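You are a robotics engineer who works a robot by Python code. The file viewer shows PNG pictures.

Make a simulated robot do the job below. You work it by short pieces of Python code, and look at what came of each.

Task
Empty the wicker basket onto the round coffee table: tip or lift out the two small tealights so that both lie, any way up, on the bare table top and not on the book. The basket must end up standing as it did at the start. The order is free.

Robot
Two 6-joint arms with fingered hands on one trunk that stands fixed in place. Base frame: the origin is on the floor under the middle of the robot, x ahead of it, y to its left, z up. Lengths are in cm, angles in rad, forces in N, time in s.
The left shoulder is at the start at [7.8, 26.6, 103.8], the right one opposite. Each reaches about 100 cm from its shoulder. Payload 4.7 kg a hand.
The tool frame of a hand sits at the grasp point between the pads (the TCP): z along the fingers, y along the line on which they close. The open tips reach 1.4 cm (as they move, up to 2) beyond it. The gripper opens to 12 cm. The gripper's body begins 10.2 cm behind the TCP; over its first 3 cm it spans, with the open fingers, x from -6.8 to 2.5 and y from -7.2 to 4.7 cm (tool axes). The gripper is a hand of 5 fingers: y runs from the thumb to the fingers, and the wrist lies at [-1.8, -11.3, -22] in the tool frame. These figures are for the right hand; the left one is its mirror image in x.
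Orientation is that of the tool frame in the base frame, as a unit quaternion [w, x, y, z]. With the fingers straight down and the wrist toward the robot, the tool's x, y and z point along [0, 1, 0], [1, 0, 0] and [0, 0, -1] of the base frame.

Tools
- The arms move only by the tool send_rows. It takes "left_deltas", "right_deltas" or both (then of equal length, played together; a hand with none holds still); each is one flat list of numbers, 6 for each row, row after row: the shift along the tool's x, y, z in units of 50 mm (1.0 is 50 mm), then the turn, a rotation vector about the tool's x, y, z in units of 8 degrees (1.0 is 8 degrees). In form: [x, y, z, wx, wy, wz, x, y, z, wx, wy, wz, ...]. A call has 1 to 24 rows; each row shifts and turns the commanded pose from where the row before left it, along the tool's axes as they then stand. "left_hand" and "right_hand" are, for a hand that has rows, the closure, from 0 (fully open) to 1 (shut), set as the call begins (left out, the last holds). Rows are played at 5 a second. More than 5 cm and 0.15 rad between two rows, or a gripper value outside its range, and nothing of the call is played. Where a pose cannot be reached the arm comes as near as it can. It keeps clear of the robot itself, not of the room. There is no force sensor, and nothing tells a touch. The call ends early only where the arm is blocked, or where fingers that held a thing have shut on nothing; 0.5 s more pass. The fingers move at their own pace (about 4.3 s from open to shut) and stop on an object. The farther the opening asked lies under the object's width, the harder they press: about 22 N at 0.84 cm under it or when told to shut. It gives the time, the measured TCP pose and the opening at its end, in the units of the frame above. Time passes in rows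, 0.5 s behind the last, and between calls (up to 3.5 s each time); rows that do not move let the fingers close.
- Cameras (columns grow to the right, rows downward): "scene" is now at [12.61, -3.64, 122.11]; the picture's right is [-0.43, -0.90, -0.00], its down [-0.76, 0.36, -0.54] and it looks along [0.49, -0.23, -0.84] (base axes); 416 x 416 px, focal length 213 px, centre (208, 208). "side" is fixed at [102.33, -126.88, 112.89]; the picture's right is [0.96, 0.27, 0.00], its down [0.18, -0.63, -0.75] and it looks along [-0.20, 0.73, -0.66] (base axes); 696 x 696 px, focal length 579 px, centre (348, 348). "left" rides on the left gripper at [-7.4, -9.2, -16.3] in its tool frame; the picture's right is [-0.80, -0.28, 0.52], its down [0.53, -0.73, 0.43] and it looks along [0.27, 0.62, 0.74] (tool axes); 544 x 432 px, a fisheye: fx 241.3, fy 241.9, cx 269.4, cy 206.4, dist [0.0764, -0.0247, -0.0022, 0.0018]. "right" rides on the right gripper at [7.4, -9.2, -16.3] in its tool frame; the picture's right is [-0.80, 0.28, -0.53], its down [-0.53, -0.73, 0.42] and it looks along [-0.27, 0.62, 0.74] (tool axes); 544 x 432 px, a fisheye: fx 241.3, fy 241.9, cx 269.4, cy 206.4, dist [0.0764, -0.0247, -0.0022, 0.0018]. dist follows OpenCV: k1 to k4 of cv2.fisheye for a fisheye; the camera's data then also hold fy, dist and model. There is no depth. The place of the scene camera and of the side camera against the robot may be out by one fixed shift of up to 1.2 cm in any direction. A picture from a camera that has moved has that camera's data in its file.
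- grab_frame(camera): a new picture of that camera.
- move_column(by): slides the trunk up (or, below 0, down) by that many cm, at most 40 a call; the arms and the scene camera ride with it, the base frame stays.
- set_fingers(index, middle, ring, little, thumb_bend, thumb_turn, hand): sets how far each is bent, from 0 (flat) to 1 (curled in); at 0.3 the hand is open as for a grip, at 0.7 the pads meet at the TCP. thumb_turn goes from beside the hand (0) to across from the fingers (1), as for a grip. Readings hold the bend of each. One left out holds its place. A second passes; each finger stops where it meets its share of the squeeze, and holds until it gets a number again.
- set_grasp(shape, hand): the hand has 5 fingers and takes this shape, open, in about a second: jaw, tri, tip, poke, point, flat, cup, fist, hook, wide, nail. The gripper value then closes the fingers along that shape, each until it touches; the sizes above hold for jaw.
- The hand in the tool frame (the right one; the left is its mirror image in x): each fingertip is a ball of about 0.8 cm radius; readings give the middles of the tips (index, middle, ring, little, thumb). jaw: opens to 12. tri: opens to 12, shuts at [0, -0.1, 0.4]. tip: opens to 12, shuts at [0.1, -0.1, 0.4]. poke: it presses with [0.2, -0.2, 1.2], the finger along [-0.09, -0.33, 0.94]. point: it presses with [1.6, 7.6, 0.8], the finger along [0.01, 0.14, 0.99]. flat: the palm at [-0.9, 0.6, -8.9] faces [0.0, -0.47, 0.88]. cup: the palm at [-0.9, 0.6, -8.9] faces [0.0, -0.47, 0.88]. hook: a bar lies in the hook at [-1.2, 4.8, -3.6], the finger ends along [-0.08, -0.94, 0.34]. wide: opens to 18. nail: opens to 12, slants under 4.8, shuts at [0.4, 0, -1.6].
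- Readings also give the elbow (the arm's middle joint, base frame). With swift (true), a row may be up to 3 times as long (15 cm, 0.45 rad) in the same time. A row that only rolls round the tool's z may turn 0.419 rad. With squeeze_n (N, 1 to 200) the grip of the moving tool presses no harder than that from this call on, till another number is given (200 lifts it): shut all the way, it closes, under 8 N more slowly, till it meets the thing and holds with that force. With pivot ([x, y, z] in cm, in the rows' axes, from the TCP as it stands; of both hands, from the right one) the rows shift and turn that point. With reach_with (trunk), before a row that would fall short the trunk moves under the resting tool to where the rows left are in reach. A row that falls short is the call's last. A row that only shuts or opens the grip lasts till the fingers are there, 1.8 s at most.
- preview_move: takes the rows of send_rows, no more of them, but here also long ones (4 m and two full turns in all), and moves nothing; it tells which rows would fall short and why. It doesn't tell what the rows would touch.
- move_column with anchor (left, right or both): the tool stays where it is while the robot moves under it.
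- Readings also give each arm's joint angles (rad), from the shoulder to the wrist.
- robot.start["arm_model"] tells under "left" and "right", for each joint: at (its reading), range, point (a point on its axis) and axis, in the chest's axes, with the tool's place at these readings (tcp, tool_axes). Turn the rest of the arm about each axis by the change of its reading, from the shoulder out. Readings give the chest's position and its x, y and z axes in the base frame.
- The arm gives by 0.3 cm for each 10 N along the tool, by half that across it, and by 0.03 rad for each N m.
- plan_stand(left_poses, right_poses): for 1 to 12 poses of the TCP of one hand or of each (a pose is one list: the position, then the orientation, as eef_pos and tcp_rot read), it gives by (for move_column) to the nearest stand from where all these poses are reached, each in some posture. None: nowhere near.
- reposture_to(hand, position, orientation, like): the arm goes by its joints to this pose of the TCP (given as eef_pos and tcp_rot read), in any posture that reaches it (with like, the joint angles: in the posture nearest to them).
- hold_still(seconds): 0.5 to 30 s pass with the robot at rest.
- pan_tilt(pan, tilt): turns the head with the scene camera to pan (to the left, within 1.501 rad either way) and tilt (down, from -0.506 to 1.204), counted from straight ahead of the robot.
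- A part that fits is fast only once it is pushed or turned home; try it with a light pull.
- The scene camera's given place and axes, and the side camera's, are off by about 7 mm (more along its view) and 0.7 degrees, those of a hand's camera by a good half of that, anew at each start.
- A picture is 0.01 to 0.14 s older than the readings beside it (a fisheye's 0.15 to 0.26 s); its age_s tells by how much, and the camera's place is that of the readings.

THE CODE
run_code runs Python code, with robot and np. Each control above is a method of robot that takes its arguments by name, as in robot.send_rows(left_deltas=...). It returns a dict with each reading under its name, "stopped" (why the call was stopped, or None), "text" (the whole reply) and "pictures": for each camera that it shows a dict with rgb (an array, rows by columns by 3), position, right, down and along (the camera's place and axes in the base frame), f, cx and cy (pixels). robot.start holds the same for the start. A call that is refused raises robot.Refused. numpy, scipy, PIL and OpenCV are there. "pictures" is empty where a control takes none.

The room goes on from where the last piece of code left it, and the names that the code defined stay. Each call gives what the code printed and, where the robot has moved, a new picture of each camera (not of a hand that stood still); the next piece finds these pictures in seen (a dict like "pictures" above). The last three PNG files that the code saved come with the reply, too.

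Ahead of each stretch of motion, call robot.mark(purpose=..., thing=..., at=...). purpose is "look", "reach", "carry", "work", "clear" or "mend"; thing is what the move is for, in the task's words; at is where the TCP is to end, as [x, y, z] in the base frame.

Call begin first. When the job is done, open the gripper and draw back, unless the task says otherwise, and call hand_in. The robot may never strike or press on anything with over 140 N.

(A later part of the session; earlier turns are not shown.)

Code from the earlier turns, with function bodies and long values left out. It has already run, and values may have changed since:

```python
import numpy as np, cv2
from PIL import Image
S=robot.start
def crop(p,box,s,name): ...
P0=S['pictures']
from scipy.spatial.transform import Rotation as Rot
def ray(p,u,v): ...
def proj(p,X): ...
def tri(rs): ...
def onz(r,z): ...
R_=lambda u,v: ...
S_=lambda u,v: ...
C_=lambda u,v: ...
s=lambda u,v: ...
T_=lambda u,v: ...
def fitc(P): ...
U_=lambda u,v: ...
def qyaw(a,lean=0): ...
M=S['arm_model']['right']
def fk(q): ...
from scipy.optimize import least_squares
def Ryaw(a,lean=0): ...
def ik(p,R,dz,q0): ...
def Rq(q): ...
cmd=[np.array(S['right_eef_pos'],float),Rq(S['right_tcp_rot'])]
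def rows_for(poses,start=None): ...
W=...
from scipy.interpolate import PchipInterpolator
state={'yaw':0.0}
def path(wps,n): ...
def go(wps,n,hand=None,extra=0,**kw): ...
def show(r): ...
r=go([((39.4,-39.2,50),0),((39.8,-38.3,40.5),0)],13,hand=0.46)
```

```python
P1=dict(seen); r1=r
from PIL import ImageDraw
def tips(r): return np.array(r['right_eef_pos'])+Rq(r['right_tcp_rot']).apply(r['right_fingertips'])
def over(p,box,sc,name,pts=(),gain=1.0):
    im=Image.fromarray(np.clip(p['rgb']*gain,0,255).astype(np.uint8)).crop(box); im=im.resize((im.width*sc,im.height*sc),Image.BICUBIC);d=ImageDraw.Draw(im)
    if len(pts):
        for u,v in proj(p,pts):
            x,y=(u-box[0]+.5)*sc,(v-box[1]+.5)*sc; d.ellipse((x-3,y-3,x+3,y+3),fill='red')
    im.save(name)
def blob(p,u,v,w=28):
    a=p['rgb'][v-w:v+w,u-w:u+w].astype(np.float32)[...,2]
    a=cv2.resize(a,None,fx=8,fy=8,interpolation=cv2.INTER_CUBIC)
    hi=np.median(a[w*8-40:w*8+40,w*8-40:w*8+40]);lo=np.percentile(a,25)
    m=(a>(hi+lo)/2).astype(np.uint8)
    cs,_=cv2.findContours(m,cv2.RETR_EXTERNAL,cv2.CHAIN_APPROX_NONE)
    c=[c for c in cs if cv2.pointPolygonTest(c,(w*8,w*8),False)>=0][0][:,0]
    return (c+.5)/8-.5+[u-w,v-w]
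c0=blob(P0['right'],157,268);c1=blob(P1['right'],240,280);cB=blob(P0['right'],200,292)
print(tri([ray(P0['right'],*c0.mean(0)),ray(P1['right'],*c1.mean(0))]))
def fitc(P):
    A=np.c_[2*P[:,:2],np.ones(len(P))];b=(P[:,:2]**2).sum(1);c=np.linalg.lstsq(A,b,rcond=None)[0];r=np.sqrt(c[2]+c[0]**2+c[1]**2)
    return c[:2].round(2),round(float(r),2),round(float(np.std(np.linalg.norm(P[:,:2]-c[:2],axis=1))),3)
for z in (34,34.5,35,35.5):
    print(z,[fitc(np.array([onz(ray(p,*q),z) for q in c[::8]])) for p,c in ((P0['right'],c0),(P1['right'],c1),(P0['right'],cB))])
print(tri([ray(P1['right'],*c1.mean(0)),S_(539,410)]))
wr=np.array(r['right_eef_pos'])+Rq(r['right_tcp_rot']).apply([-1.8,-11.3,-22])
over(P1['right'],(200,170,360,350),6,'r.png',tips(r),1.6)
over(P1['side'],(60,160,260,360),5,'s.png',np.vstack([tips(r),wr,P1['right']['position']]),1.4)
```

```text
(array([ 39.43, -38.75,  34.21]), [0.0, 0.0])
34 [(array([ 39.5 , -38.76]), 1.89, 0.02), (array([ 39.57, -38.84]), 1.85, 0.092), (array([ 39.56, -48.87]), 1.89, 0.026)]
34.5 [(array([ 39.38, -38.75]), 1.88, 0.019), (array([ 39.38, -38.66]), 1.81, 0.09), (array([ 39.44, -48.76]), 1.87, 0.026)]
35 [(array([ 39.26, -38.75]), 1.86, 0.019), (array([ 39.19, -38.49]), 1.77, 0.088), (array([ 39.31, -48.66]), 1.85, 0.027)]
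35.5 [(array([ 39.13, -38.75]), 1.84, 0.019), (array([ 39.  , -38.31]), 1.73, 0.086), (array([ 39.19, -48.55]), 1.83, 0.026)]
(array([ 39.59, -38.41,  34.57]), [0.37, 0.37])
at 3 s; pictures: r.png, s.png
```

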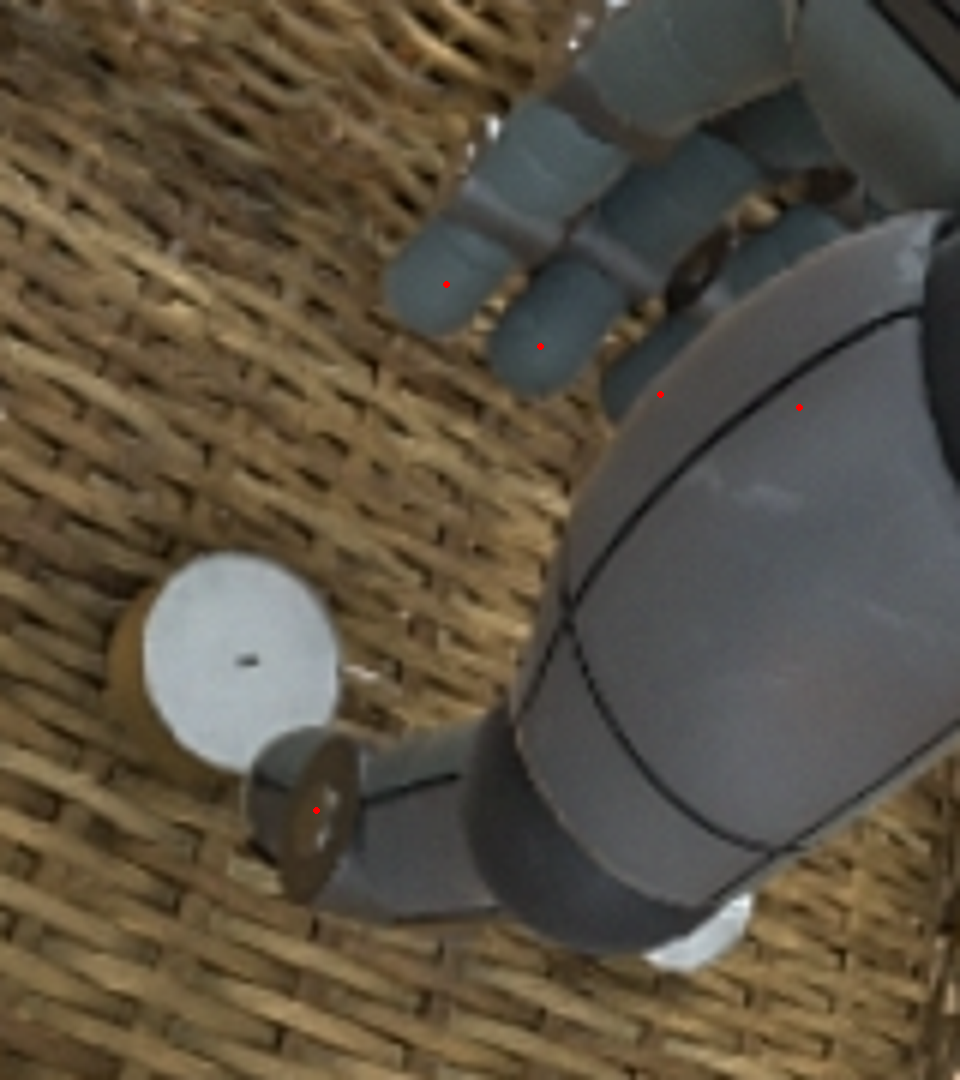

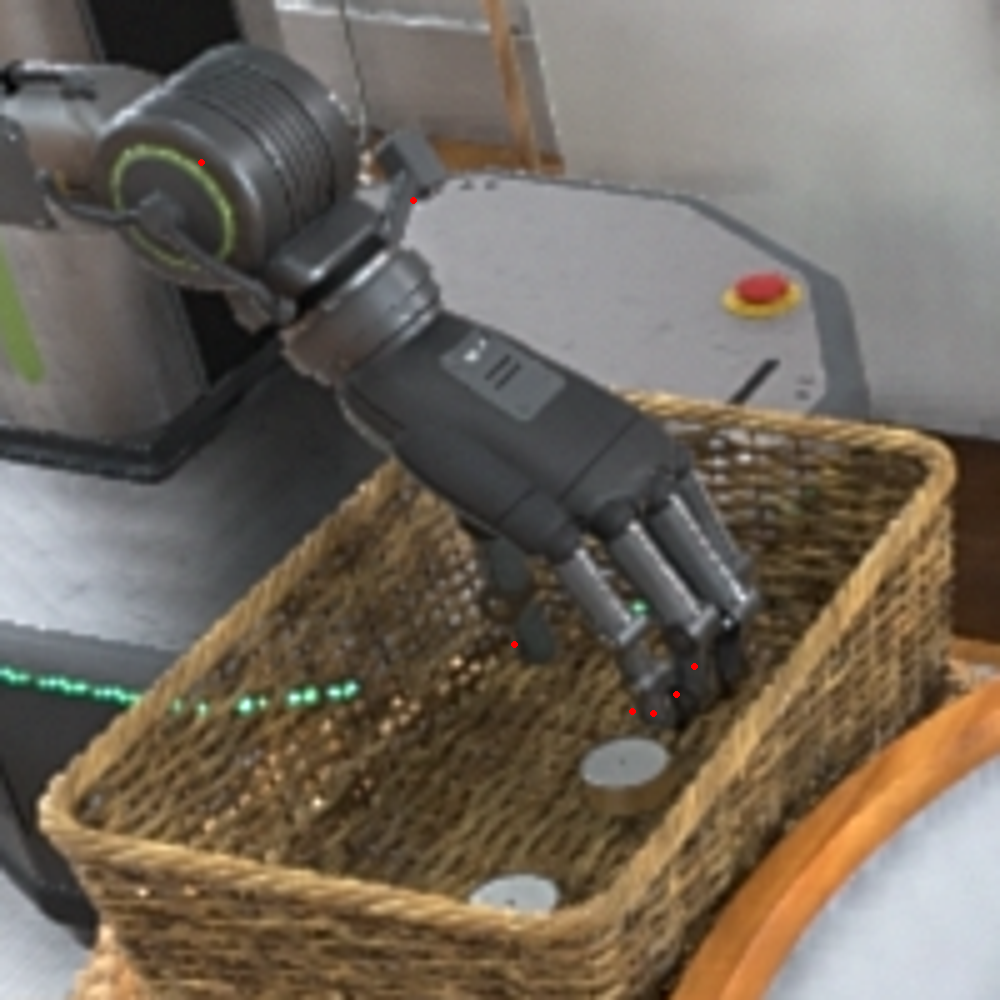

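```python
keep=~((c1[:,0]>238)&(c1[:,1]>286))
for z in (33.5,34,34.5,35):
    print(z,[fitc(np.array([onz(ray(p,*q),z) for q in c[::8]])) for p,c in ((P0['right'],c0),(P1['right'],c1[keep]))])
cs=blob(P0['side'],184,313,14)
print(cs.mean(0))
print(tri([ray(P1['right'],239.9,279.75),ray(P0['side'],cs[:,0].mean()-4.4,cs[:,1].mean()+.2)]))
print(tri([ray(P1['right'],239.9,279.75),ray(P0['right'],*c0.mean(0))]))
def ring(c,z,r=1.9): 
    a=np.linspace(0,2*np.pi,24,endpoint=False);return np.c_[c[0]+r*np.cos(a),c[1]+r*np.sin(a),np.full(24,z)]
over(P1['right'],(205,250,275,315),14,'r.png',np.vstack([ring((39.45,-38.75),34.25),ring((39.45,-38.75),32.75)]),1.6)
```

```text
33.5 [(array([ 39.63, -38.76]), 1.91, 0.019), (array([ 39.73, -39.06]), 1.93, 0.017)]
34 [(array([ 39.5 , -38.76]), 1.89, 0.02), (array([ 39.54, -38.88]), 1.89, 0.017)]
34.5 [(array([ 39.38, -38.75]), 1.88, 0.019), (array([ 39.35, -38.71]), 1.84, 0.017)]
35 [(array([ 39.26, -38.75]), 1.86, 0.019), (array([ 39.16, -38.53]), 1.8, 0.017)]
[184.41359718 312.15105799]
(array([ 39.16, -38.64,  34.75]), [0.08, 0.08])
(array([ 39.4 , -38.75,  34.29]), [0.01, 0.01])
at 3 s; pictures: r.png
```

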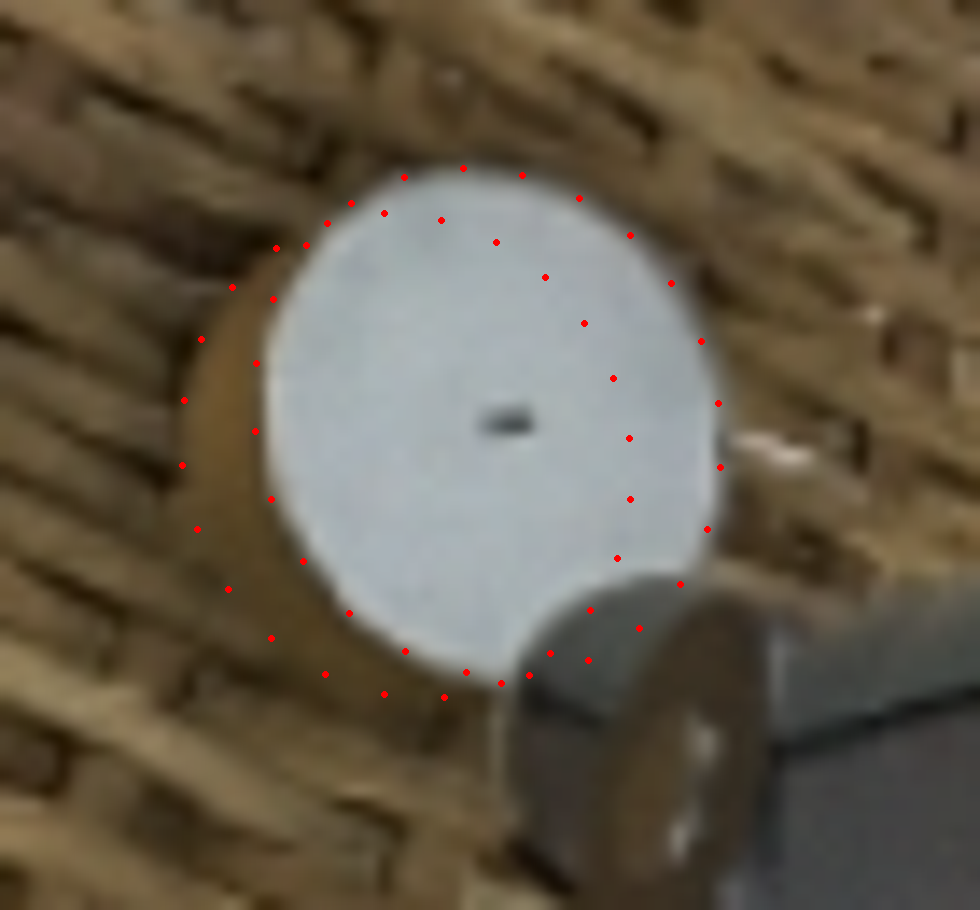

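```python
robot.mark(purpose='reach',thing='first tealight',at=[39.4,-38.55,34.45])
r=go([((39.3,-38.52,37),0),((39.25,-38.55,34.35),0)],7)
```

```text
{'stopped': None, 't': 5.3, 'right_eef_pos': [39.37, -38.43, 34.7], 'right_tcp_rot': [0.001, 0.707, 0.707, 0.002], 'right_width': 6.38, 'right_shape': 'jaw', 'right_bend': [0.49, 0.49, 0.48, 0.48, 0.48, 1.0], 'right_fingertips': [[0.72, 4.06, 0.51], [-1.26, 4.02, 0.42], [-3.29, 4.23, 0.03], [-5.06, 4.45, -1.36], [0.0, -4.19, 0.38]], 'right_joint angles': [-0.318, 0.276, 0.0, 1.747, 0.321, -0.785, -0.065], 'right_elbow': [-3.96, -38.04, 63.69], 'chest position': [0.33, 0.04, 104.19]}
at 5 s; pictures: scene, right, side
```

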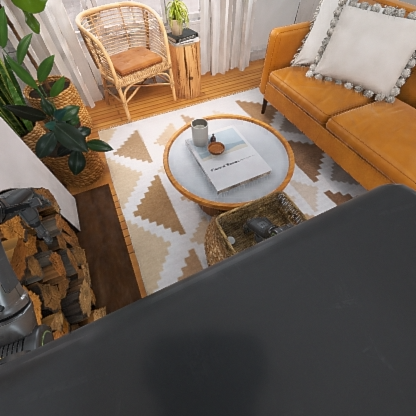

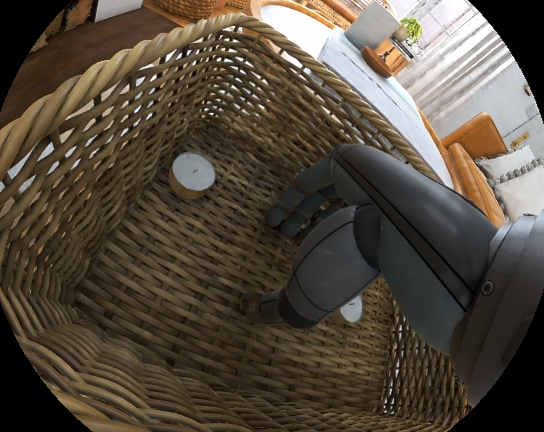

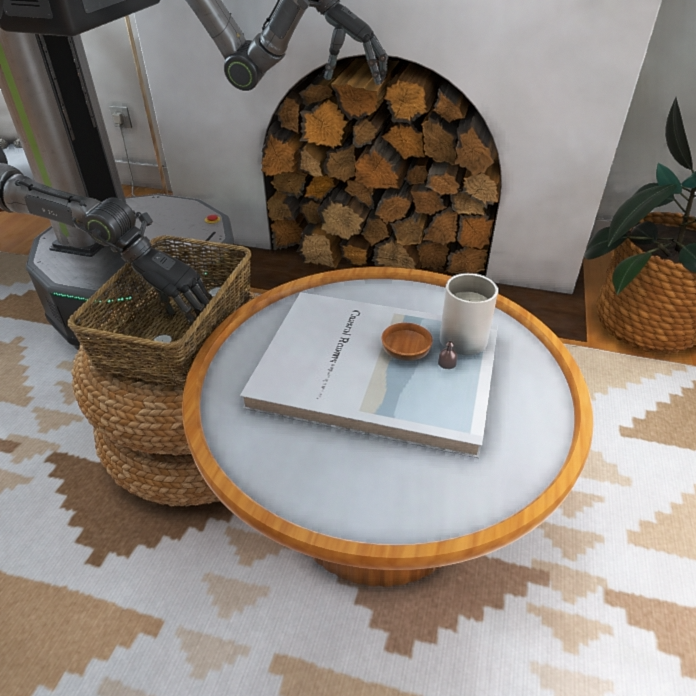

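```python
P2=dict(seen); r2=r
over(P2['right'],(220,190,340,330),7,'r.png',np.vstack([tips(r),ring((39.45,-38.75),34.25)]),1.6)
over(P2['side'],(100,220,240,360),7,'s.png',[],1.6)
```

```text
at 5 s; pictures: r.png, s.png
```

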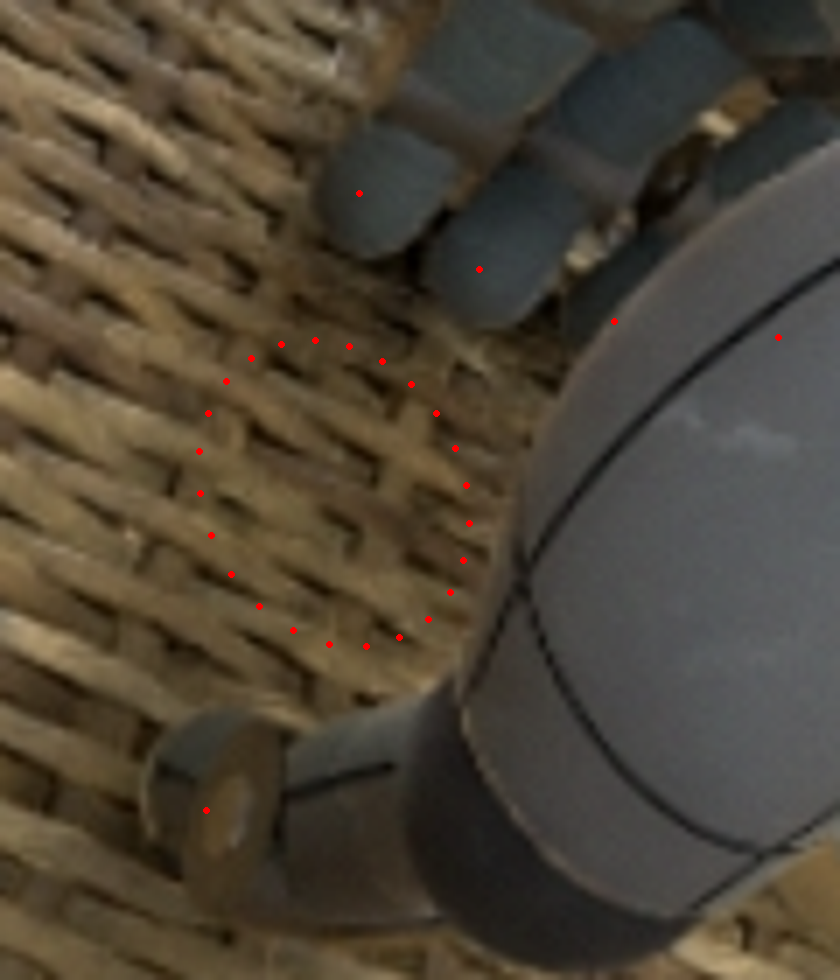

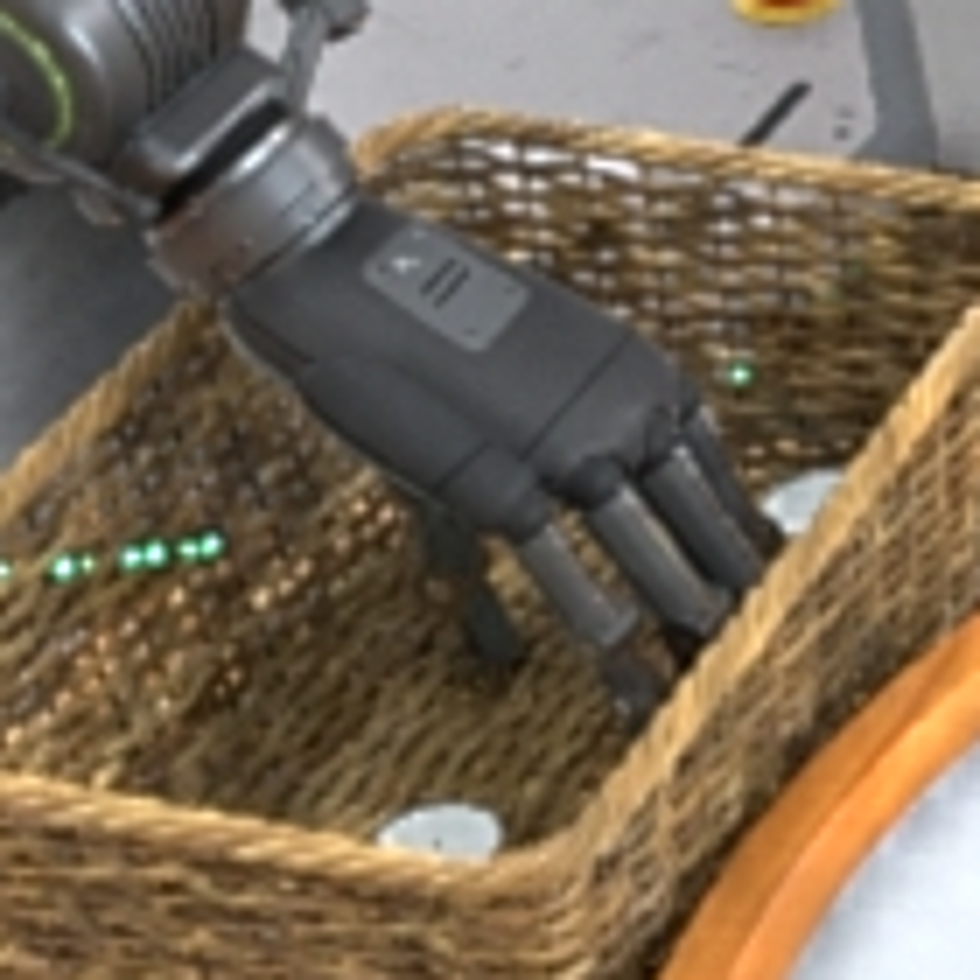

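```python
g=robot.grab_frame(camera='right');pr=g['pictures']['right'];print(g.get('t'))
for p in (P2['right'],pr):
    c2=blob(p,193,171,32)
    for z in (34.3,34.7,35.1):
        print(z,fitc(np.array([onz(ray(p,*q),z) for q in c2[::8]])))
cB2=blob(pr,351,310,20)
over(pr,(130,70,290,230),6,'r.png',[],1.8)
over(pr,(320,270,420,350),8,'r2.png',ring((39.45,-48.75),34.5),1.8)
a=np.hstack([P0['side']['rgb'][220:400,55:265],P2['side']['rgb'][220:400,55:265]])
Image.fromarray(a).resize((a.shape[1]*3,a.shape[0]*3),Image.BICUBIC).save('s.png')
for box in [(70,325,180,380),(225,245,252,300)]:
    A=cv2.cvtColor(P0['side']['rgb'][box[1]:box[3],box[0]:box[2]],cv2.COLOR_RGB2GRAY).astype(np.float32)
    B=cv2.cvtColor(P2['side']['rgb'][box[1]:box[3],box[0]:box[2]],cv2.COLOR_RGB2GRAY).astype(np.float32)
    print(cv2.phaseCorrelate(A,B))
```

```text
None
34.3 (array([ 43.07, -29.68]), 1.88, 0.024)
34.7 (array([ 42.76, -29.71]), 1.83, 0.023)
35.1 (array([ 42.45, -29.75]), 1.79, 0.022)
34.3 (array([ 43.07, -29.68]), 1.88, 0.025)
34.7 (array([ 42.76, -29.71]), 1.83, 0.024)
35.1 (array([ 42.45, -29.75]), 1.79, 0.023)
((-0.0625712629035391, -0.02060231386966649), 0.951223448018233)
((0.6877532614322313, 0.04198771173773963), 0.9344091959941534)
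at 5 s; pictures: r.png, r2.png, s.png
```

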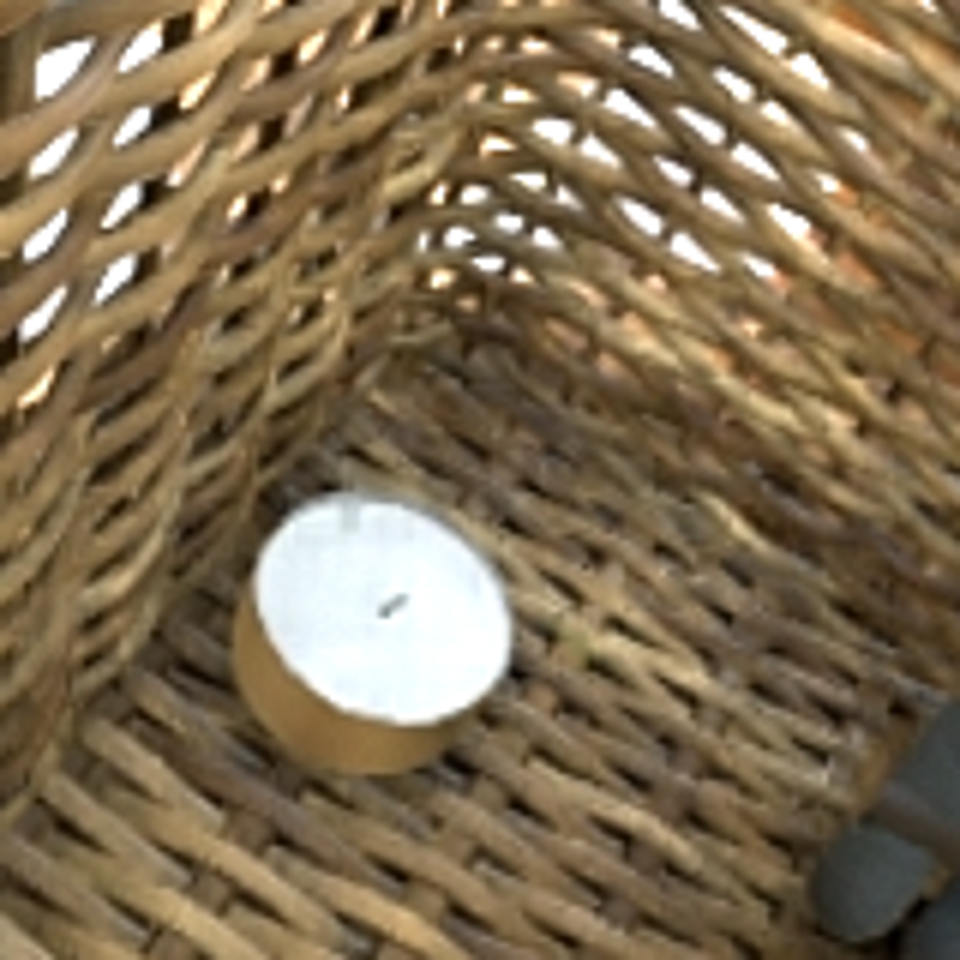

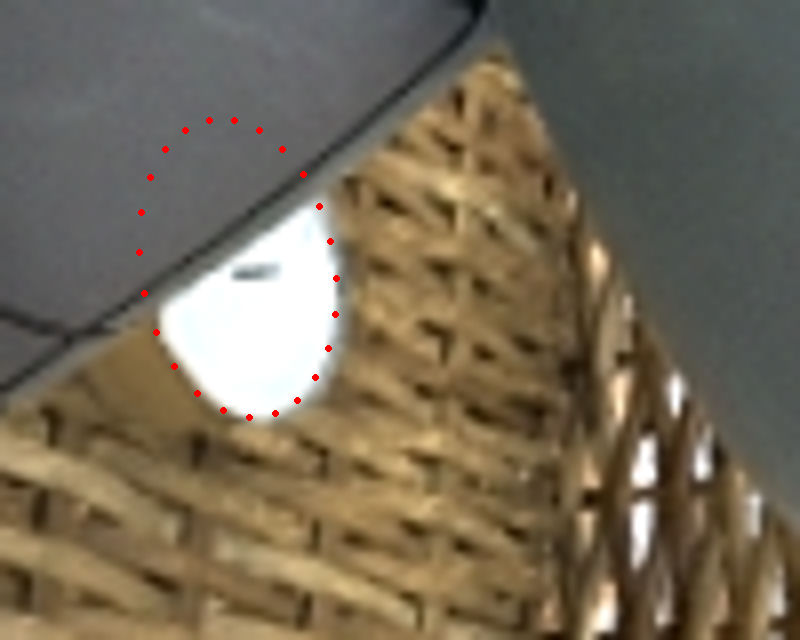

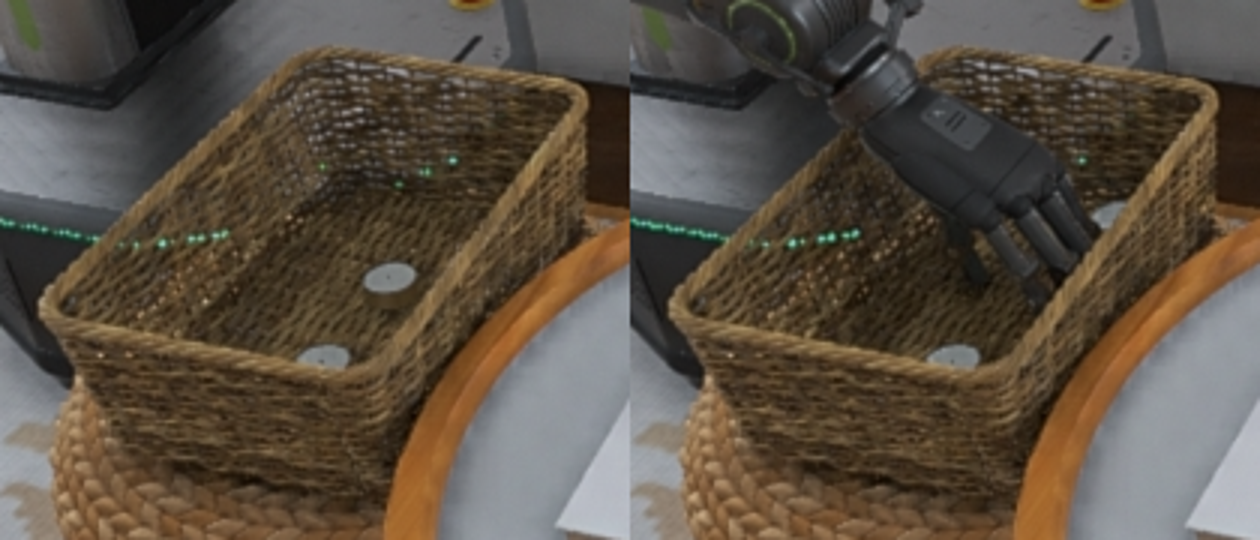

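```python
def line(a,b,n=25): return np.linspace(a,b,n)
def rect(x0,x1,y0,y1,z): return np.vstack([line((x0,y0,z),(x1,y0,z)),line((x1,y0,z),(x1,y1,z)),line((x1,y1,z),(x0,y1,z)),line((x0,y1,z),(x0,y0,z))])
# dense matching between the two hand views
def g8(p): return cv2.createCLAHE(3.0,(6,6)).apply(cv2.resize(cv2.cvtColor(p['rgb'],cv2.COLOR_RGB2GRAY),None,fx=2,fy=2,interpolation=cv2.INTER_CUBIC))
def samp(p,X):
    uv=proj(p,X).astype(np.float32);g=cv2.GaussianBlur(cv2.cvtColor(p['rgb'],cv2.COLOR_RGB2GRAY).astype(np.float32),(0,0),0.7)
    return np.minimum(cv2.remap(g,uv[:,0][None],uv[:,1][None],cv2.INTER_LINEAR)[0],110)
def ncc(X):
    a,b=samp(P1['right'],X),samp(P2['right'],X);return np.corrcoef(a,b)[0,1]
for z in (34,36,38,40,42,43.5):
    out=[]
    for x in (37,42,46):
        gx,gz=np.meshgrid(np.linspace(x-2,x+2,40),np.linspace(z-.9,z+.9,20))
        ys=np.arange(-29,-24,.1);sc=[ncc(np.c_[gx.ravel(),np.full(gx.size,y),gz.ravel()]) for y in ys]
        out.append((x,round(ys[np.argmax(sc)],1),round(max(sc),2)))
    for y in (-30,-34):
        gy,gz=np.meshgrid(np.linspace(y-2,y+2,40),np.linspace(z-.9,z+.9,20))
        xs=np.arange(46,53,.1);sc=[ncc(np.c_[np.full(gy.size,x),gy.ravel(),gz.ravel()]) for x in xs]
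        out.append(('far',y,round(xs[np.argmax(sc)],1),round(max(sc),2)))
    print(z,[tuple(map(lambda v:v if isinstance(v,str) else float(v),o)) for o in out])
for x,y in [(36,-32),(42,-34.5),(34,-38),(38,-30)]:
    gx,gy=np.meshgrid(np.linspace(x-1.5,x+1.5,30),np.linspace(y-1.5,y+1.5,30));zs=np.arange(31.5,34.5,.05)
    sc=[ncc(np.c_[gx.ravel(),gy.ravel(),np.full(gx.size,z)]) for z in zs];print('floor',x,y,zs[np.argmax(sc)].round(2),max(sc).round(2))
pts=np.vstack([rect(30,48.8,-27.3,-57.7,33),rect(28.8,50.2,-26,-59,44)])
over(P2['right'],(0,0,544,432),2,'r.png',pts,1.5);over(P1['right'],(0,0,544,432),2,'r2.png',pts,1.5)
over(P2['scene'],(200,185,310,275),9,'c.png',tips(r2),1.5)
```

```text
34 [(37.0, -26.8, 0.77), (42.0, -26.7, 0.73), (46.0, -26.7, 0.71), ('far', -30.0, 50.1, 0.73), ('far', -34.0, 49.4, 0.58)]
36 [(37.0, -27.0, 0.48), (42.0, -26.5, 0.57), (46.0, -27.0, 0.62), ('far', -30.0, 50.2, 0.59), ('far', -34.0, 49.5, 0.47)]
38 [(37.0, -26.3, 0.53), (42.0, -26.3, 0.55), (46.0, -26.3, 0.6), ('far', -30.0, 50.1, 0.54), ('far', -34.0, 49.8, 0.51)]
40 [(37.0, -27.0, 0.44), (42.0, -26.2, 0.35), (46.0, -26.2, 0.55), ('far', -30.0, 50.5, 0.79), ('far', -34.0, 50.1, 0.75)]
42 [(37.0, -28.1, 0.24), (42.0, -26.0, 0.38), (46.0, -26.8, 0.48), ('far', -30.0, 48.0, 0.65), ('far', -34.0, 50.3, 0.79)]
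43.5 [(37.0, -25.4, 0.31), (42.0, -27.9, 0.45), (46.0, -25.6, 0.47), ('far', -30.0, 50.8, 0.54), ('far', -34.0, 47.4, 0.46)]
floor 36 -32 33.3 0.86
floor 42 -34.5 33.0 0.89
floor 34 -38 33.4 0.54
floor 38 -30 33.25 0.82
at 5 s; pictures: r.png, r2.png, c.png
```

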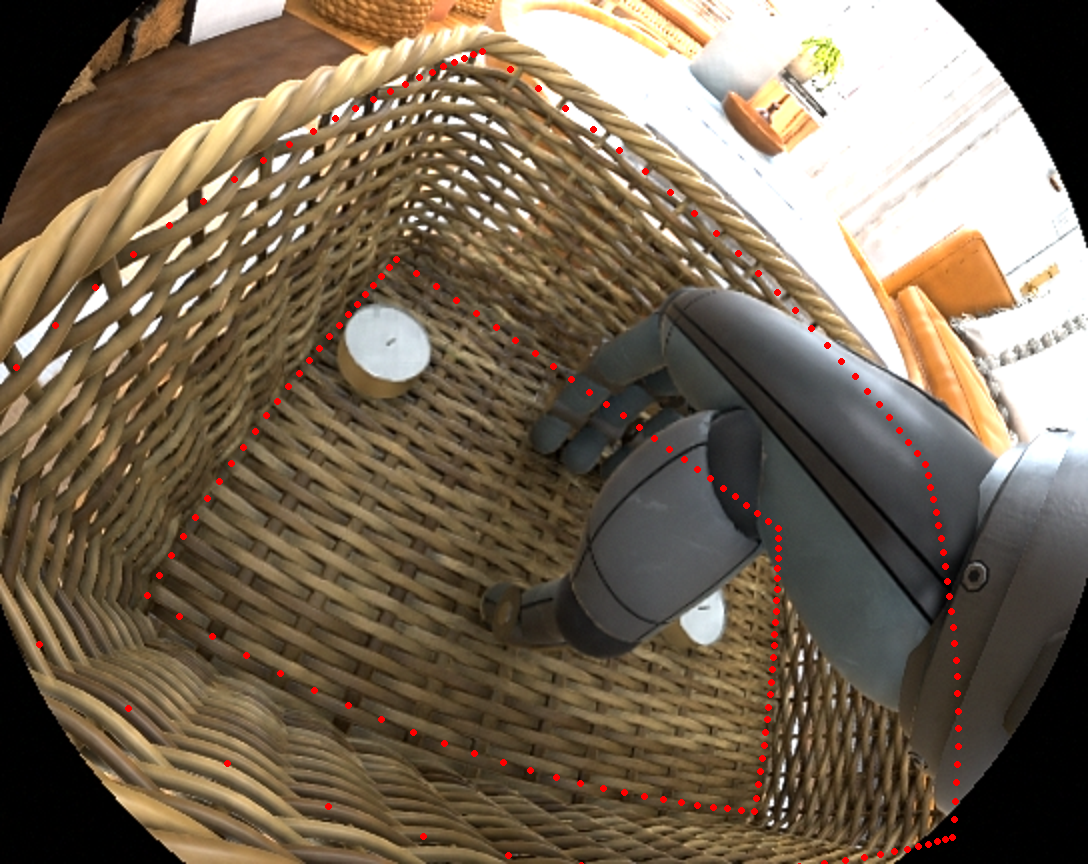

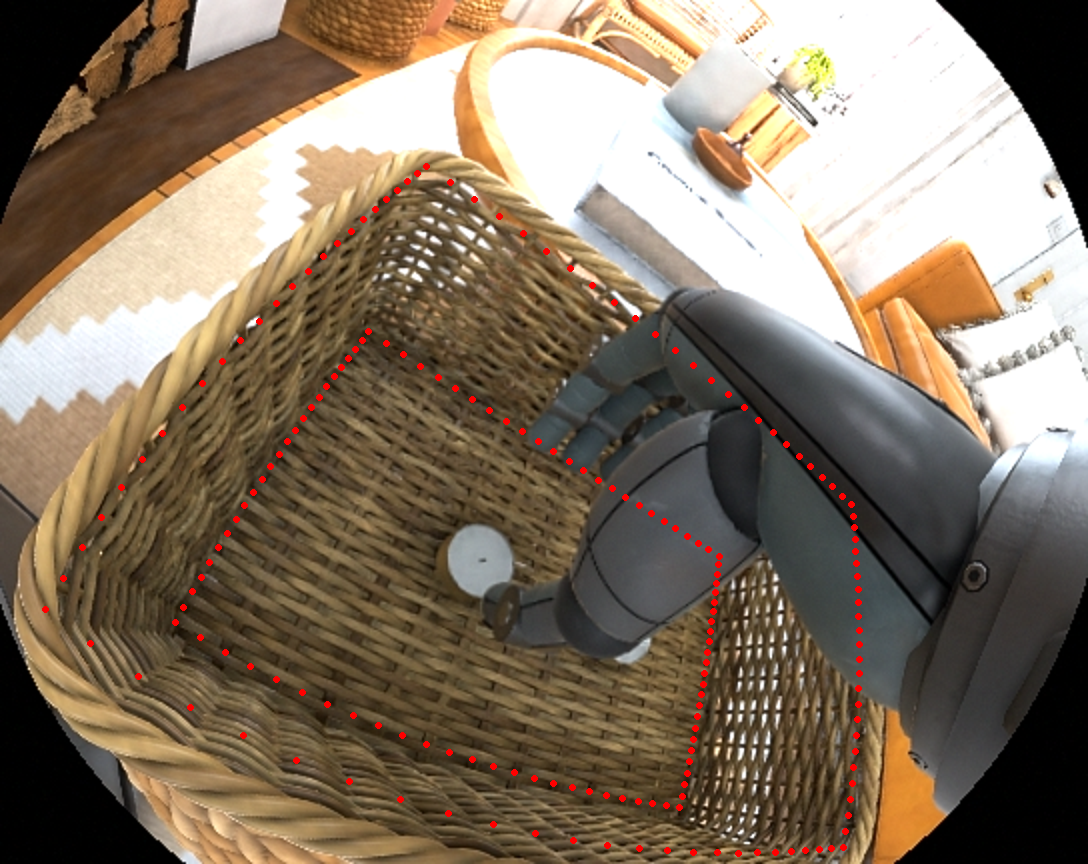

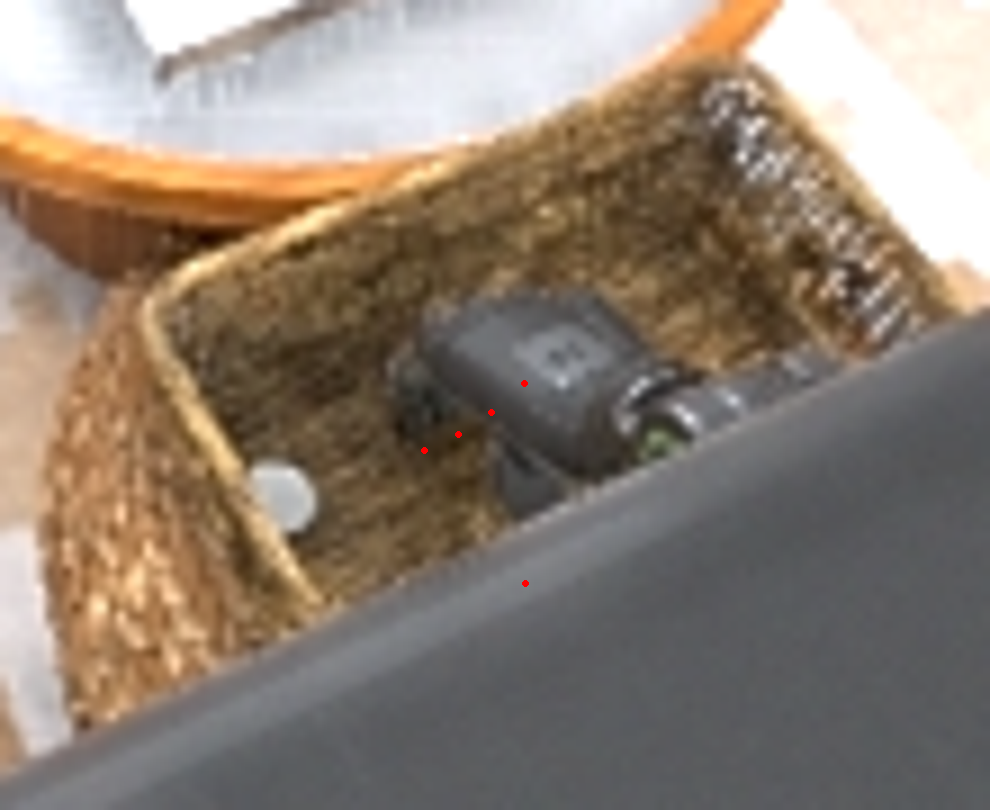

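```python
state['roll']=0.0
def Rp(a,b): return Ryaw(a)*Rot.from_euler('y',b,degrees=True)
def path(wps,n):
    pts=np.array([list(cmd[0])+[state['yaw'],state['roll']]]+[list(p)+[a,b] for p,a,b in wps],float)
    d=np.r_[0,np.cumsum(np.linalg.norm(np.diff(pts*[1,1,1,.25,.25],axis=0),axis=1)+1e-6)]
    f=PchipInterpolator(d/d[-1],pts)
    t=np.arange(1,n+1)/n; u=0.25*t+0.75*(3*t**2-2*t**3)
    return f(u)
def go(wps,n,hand=None,extra=0,preview=False,**kw):
    Q=path(wps,n);poses=[(q[:3],Rp(q[3],q[4])) for q in Q]
    rows=rows_for(poses)+[0.0]*6*extra
    t=robot.preview_move(right_deltas=rows)['text']
    if preview or not t.startswith('every row is in reach'):
        print(Q.round(1));print(t);return None
    if hand is not None: kw['right_hand']=hand
    r=robot.send_rows(right_deltas=rows,**kw)
    cmd[0],cmd[1]=poses[-1];state['yaw']=Q[-1,3];state['roll']=Q[-1,4]
    show(r);return r
robot.mark(purpose='mend',thing='first tealight',at=[42.8,-29.5,34.85])
r=go([((40.0,-37.6,36.4),0,0.5),((42.4,-33.5,37.0),0,3),((42.65,-30.2,36.1),0,4),((42.65,-29.55,34.7),0,4)],12)
```

```text
{'stopped': None, 't': 8.2, 'right_eef_pos': [42.59, -29.57, 34.87], 'right_tcp_rot': [-0.021, 0.708, 0.705, 0.025], 'right_width': 6.44, 'right_shape': 'jaw', 'right_bend': [0.48, 0.49, 0.48, 0.48, 0.48, 1.0], 'right_fingertips': [[0.83, 4.08, 0.51], [-1.3, 4.1, 0.36], [-3.29, 4.23, 0.03], [-5.06, 4.45, -1.36], [0.0, -4.19, 0.38]], 'right_joint angles': [-0.262, 0.094, 0.0, 1.751, 0.218, -0.852, -0.084], 'right_elbow': [-1.29, -30.6, 61.98], 'chest position': [0.37, 0.05, 104.18]}
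at 8 s; pictures: scene, right, side
```

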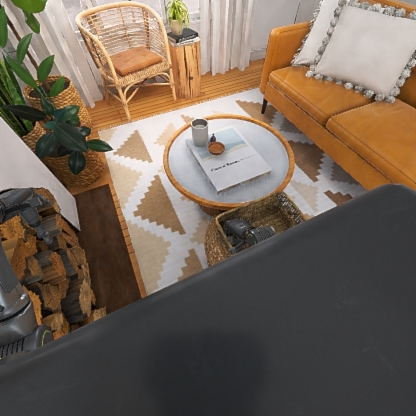

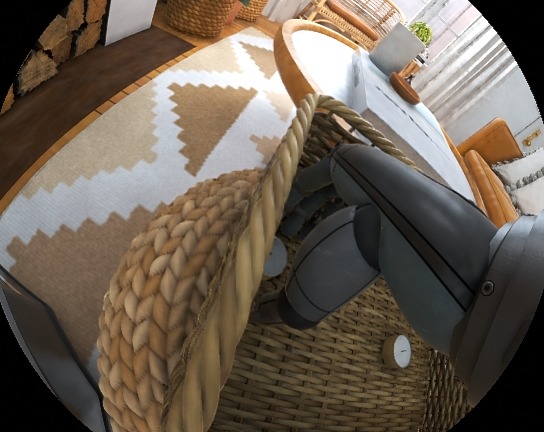

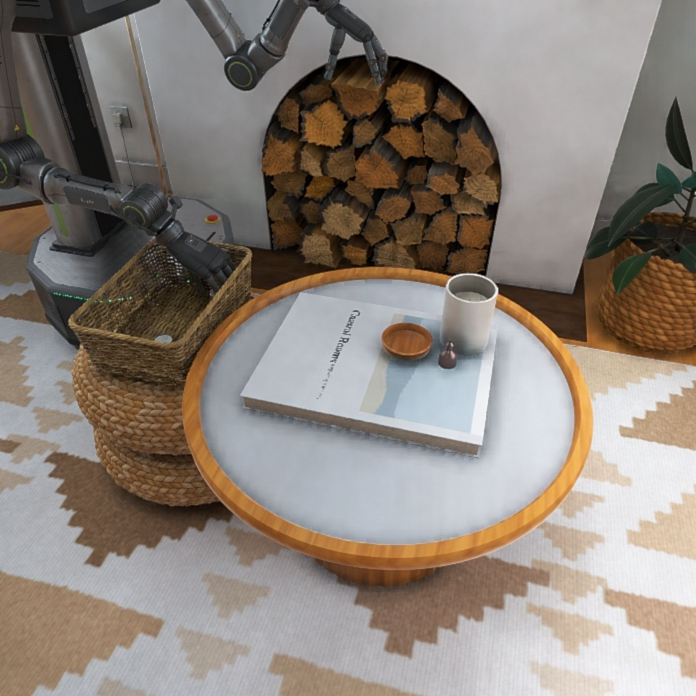

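```python
P3=dict(seen); r3=r
over(P3['right'],(220,190,340,330),7,'r.png',np.vstack([tips(r),ring((42.9,-29.7),34.5)]),2.2)
cB3=blob(P3['right'],402,351,24)
for z in (34.2,34.5,34.8): print(z,[fitc(np.array([onz(ray(p,*q),z) for q in c[::8]])) for p,c in ((P0['right'],cB),(P3['right'],cB3))])
print(tips(r))
```

```text
34.2 [(array([ 39.51, -48.83]), 1.88, 0.027), (array([ 39.64, -49.33]), 1.85, 0.039)]
34.5 [(array([ 39.44, -48.76]), 1.87, 0.026), (array([ 39.54, -48.88]), 1.81, 0.039)]
34.8 [(array([ 39.36, -48.7 ]), 1.86, 0.026), (array([ 39.43, -48.43]), 1.78, 0.037)]
[[ 46.67622056 -28.72665812  34.43759279]
 [ 46.68670828 -30.86197166  34.44882246]
 [ 46.80671843 -32.86977476  34.64938233]
 [ 47.01147765 -34.72737362  35.92248884]
 [ 38.40230644 -29.52674505  34.46769211]]
at 8 s; pictures: r.png
```

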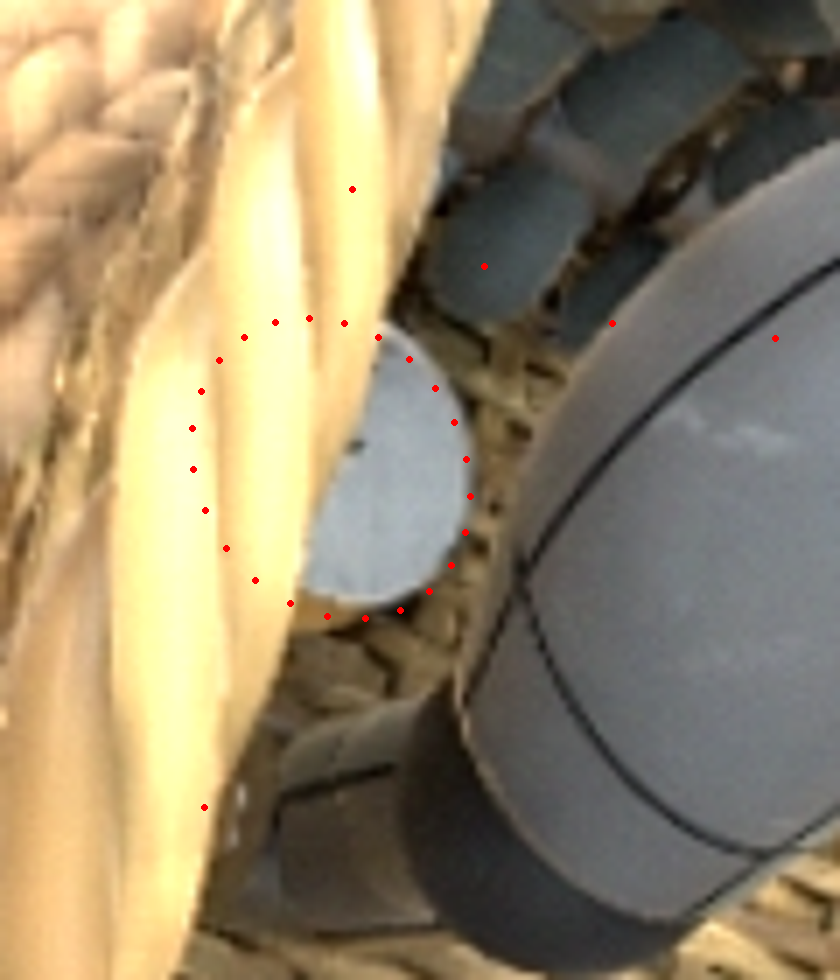

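```python
robot.mark(purpose='reach',thing='first tealight',at=[42.95,-29.55,34.55])
r=go([((42.95,-29.55,34.38),0,4)],2,hand=1.0,extra=9,squeeze_n=8)
over(robot.grab_frame(camera='right')['pictures']['right'],(220,190,340,330),7,'r.png',np.vstack([tips(r),ring((42.9,-29.7),34.5)]),2.2)
```

```text
{'stopped': None, 't': 10.6, 'right_eef_pos': [43.0, -29.38, 34.86], 'right_tcp_rot': [-0.023, 0.707, 0.707, 0.024], 'right_width': 3.0, 'right_shape': 'jaw', 'right_bend': [0.61, 0.63, 0.65, 0.66, 0.58, 1.0], 'right_fingertips': [[0.71, 2.14, 0.54], [-1.34, 2.04, 0.36], [-3.31, 1.57, 0.05], [-5.01, 1.82, -1.44], [-0.01, -2.84, 0.36]], 'right_joint angles': [-0.251, 0.094, 0.0, 1.74, 0.216, -0.855, -0.082], 'right_elbow': [-0.81, -30.7, 61.81], 'chest position': [0.27, 0.04, 104.02]}
at 11 s; pictures: scene, right, side, r.png
```

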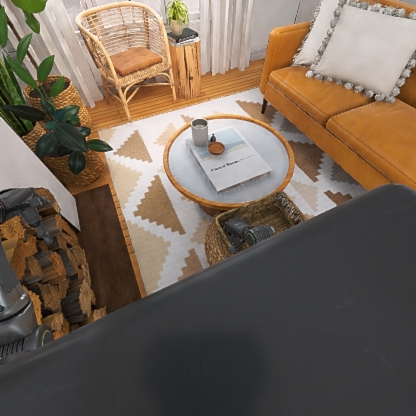

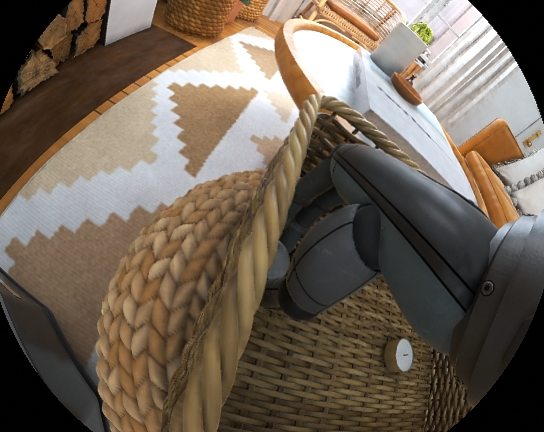

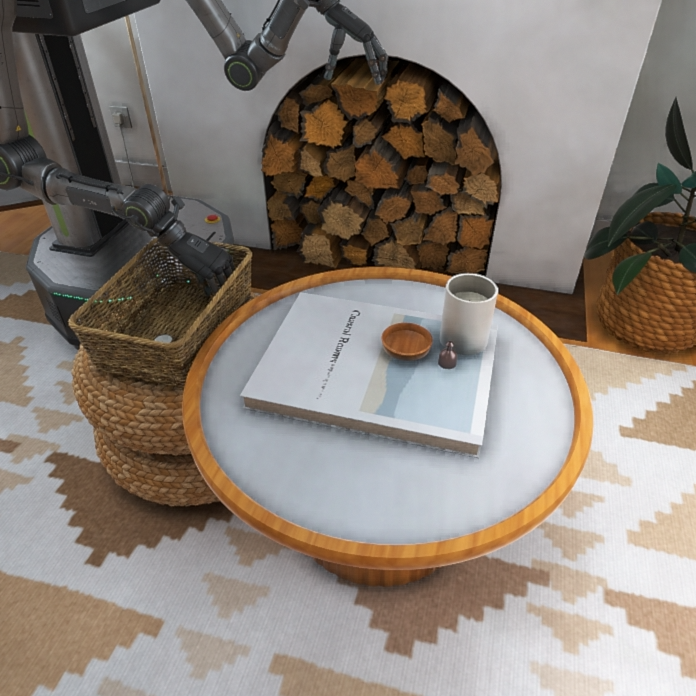

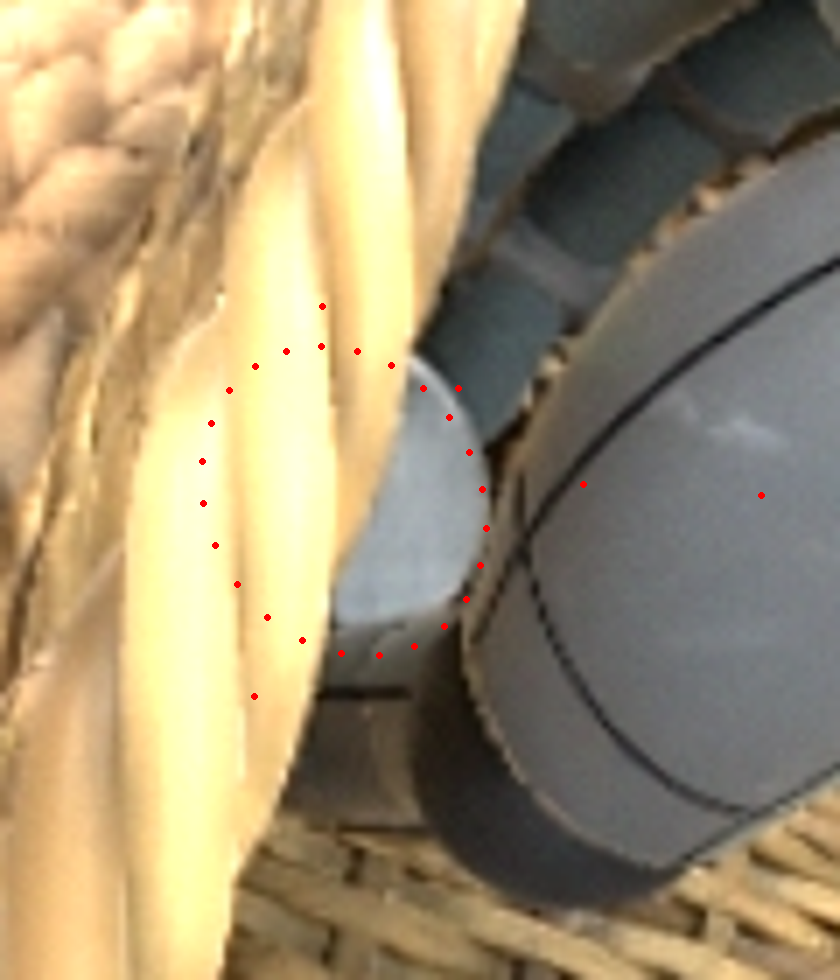

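```python
robot.mark(purpose='carry',thing='first tealight',at=[60.7,-46,40.3])
r=go([((42.95,-29.7,36.5),0,4),((43.2,-31.5,42),-3,4),((44.5,-35,47.5),-14,4)],11)
P4=robot.grab_frame(camera='right')['pictures']['right'];r4=r
over(P4,(220,190,340,330),7,'r.png',tips(r),1.6)
```

```text
{'stopped': None, 't': 13.3, 'right_eef_pos': [44.44, -34.93, 47.58], 'right_tcp_rot': [-0.021, 0.786, 0.617, 0.029], 'right_width': 2.97, 'right_shape': 'jaw', 'right_bend': [0.61, 0.62, 0.65, 0.66, 0.58, 1.0], 'right_fingertips': [[0.71, 2.14, 0.54], [-1.34, 2.04, 0.36], [-3.31, 1.57, 0.05], [-5.01, 1.82, -1.44], [-0.01, -2.84, 0.36]], 'right_joint angles': [-0.22, 0.236, 0.0, 2.096, 0.115, -1.23, 0.328], 'right_elbow': [0.21, -36.51, 62.54], 'chest position': [0.33, 0.04, 104.11]}
at 13 s; pictures: scene, right, side, r.png
```

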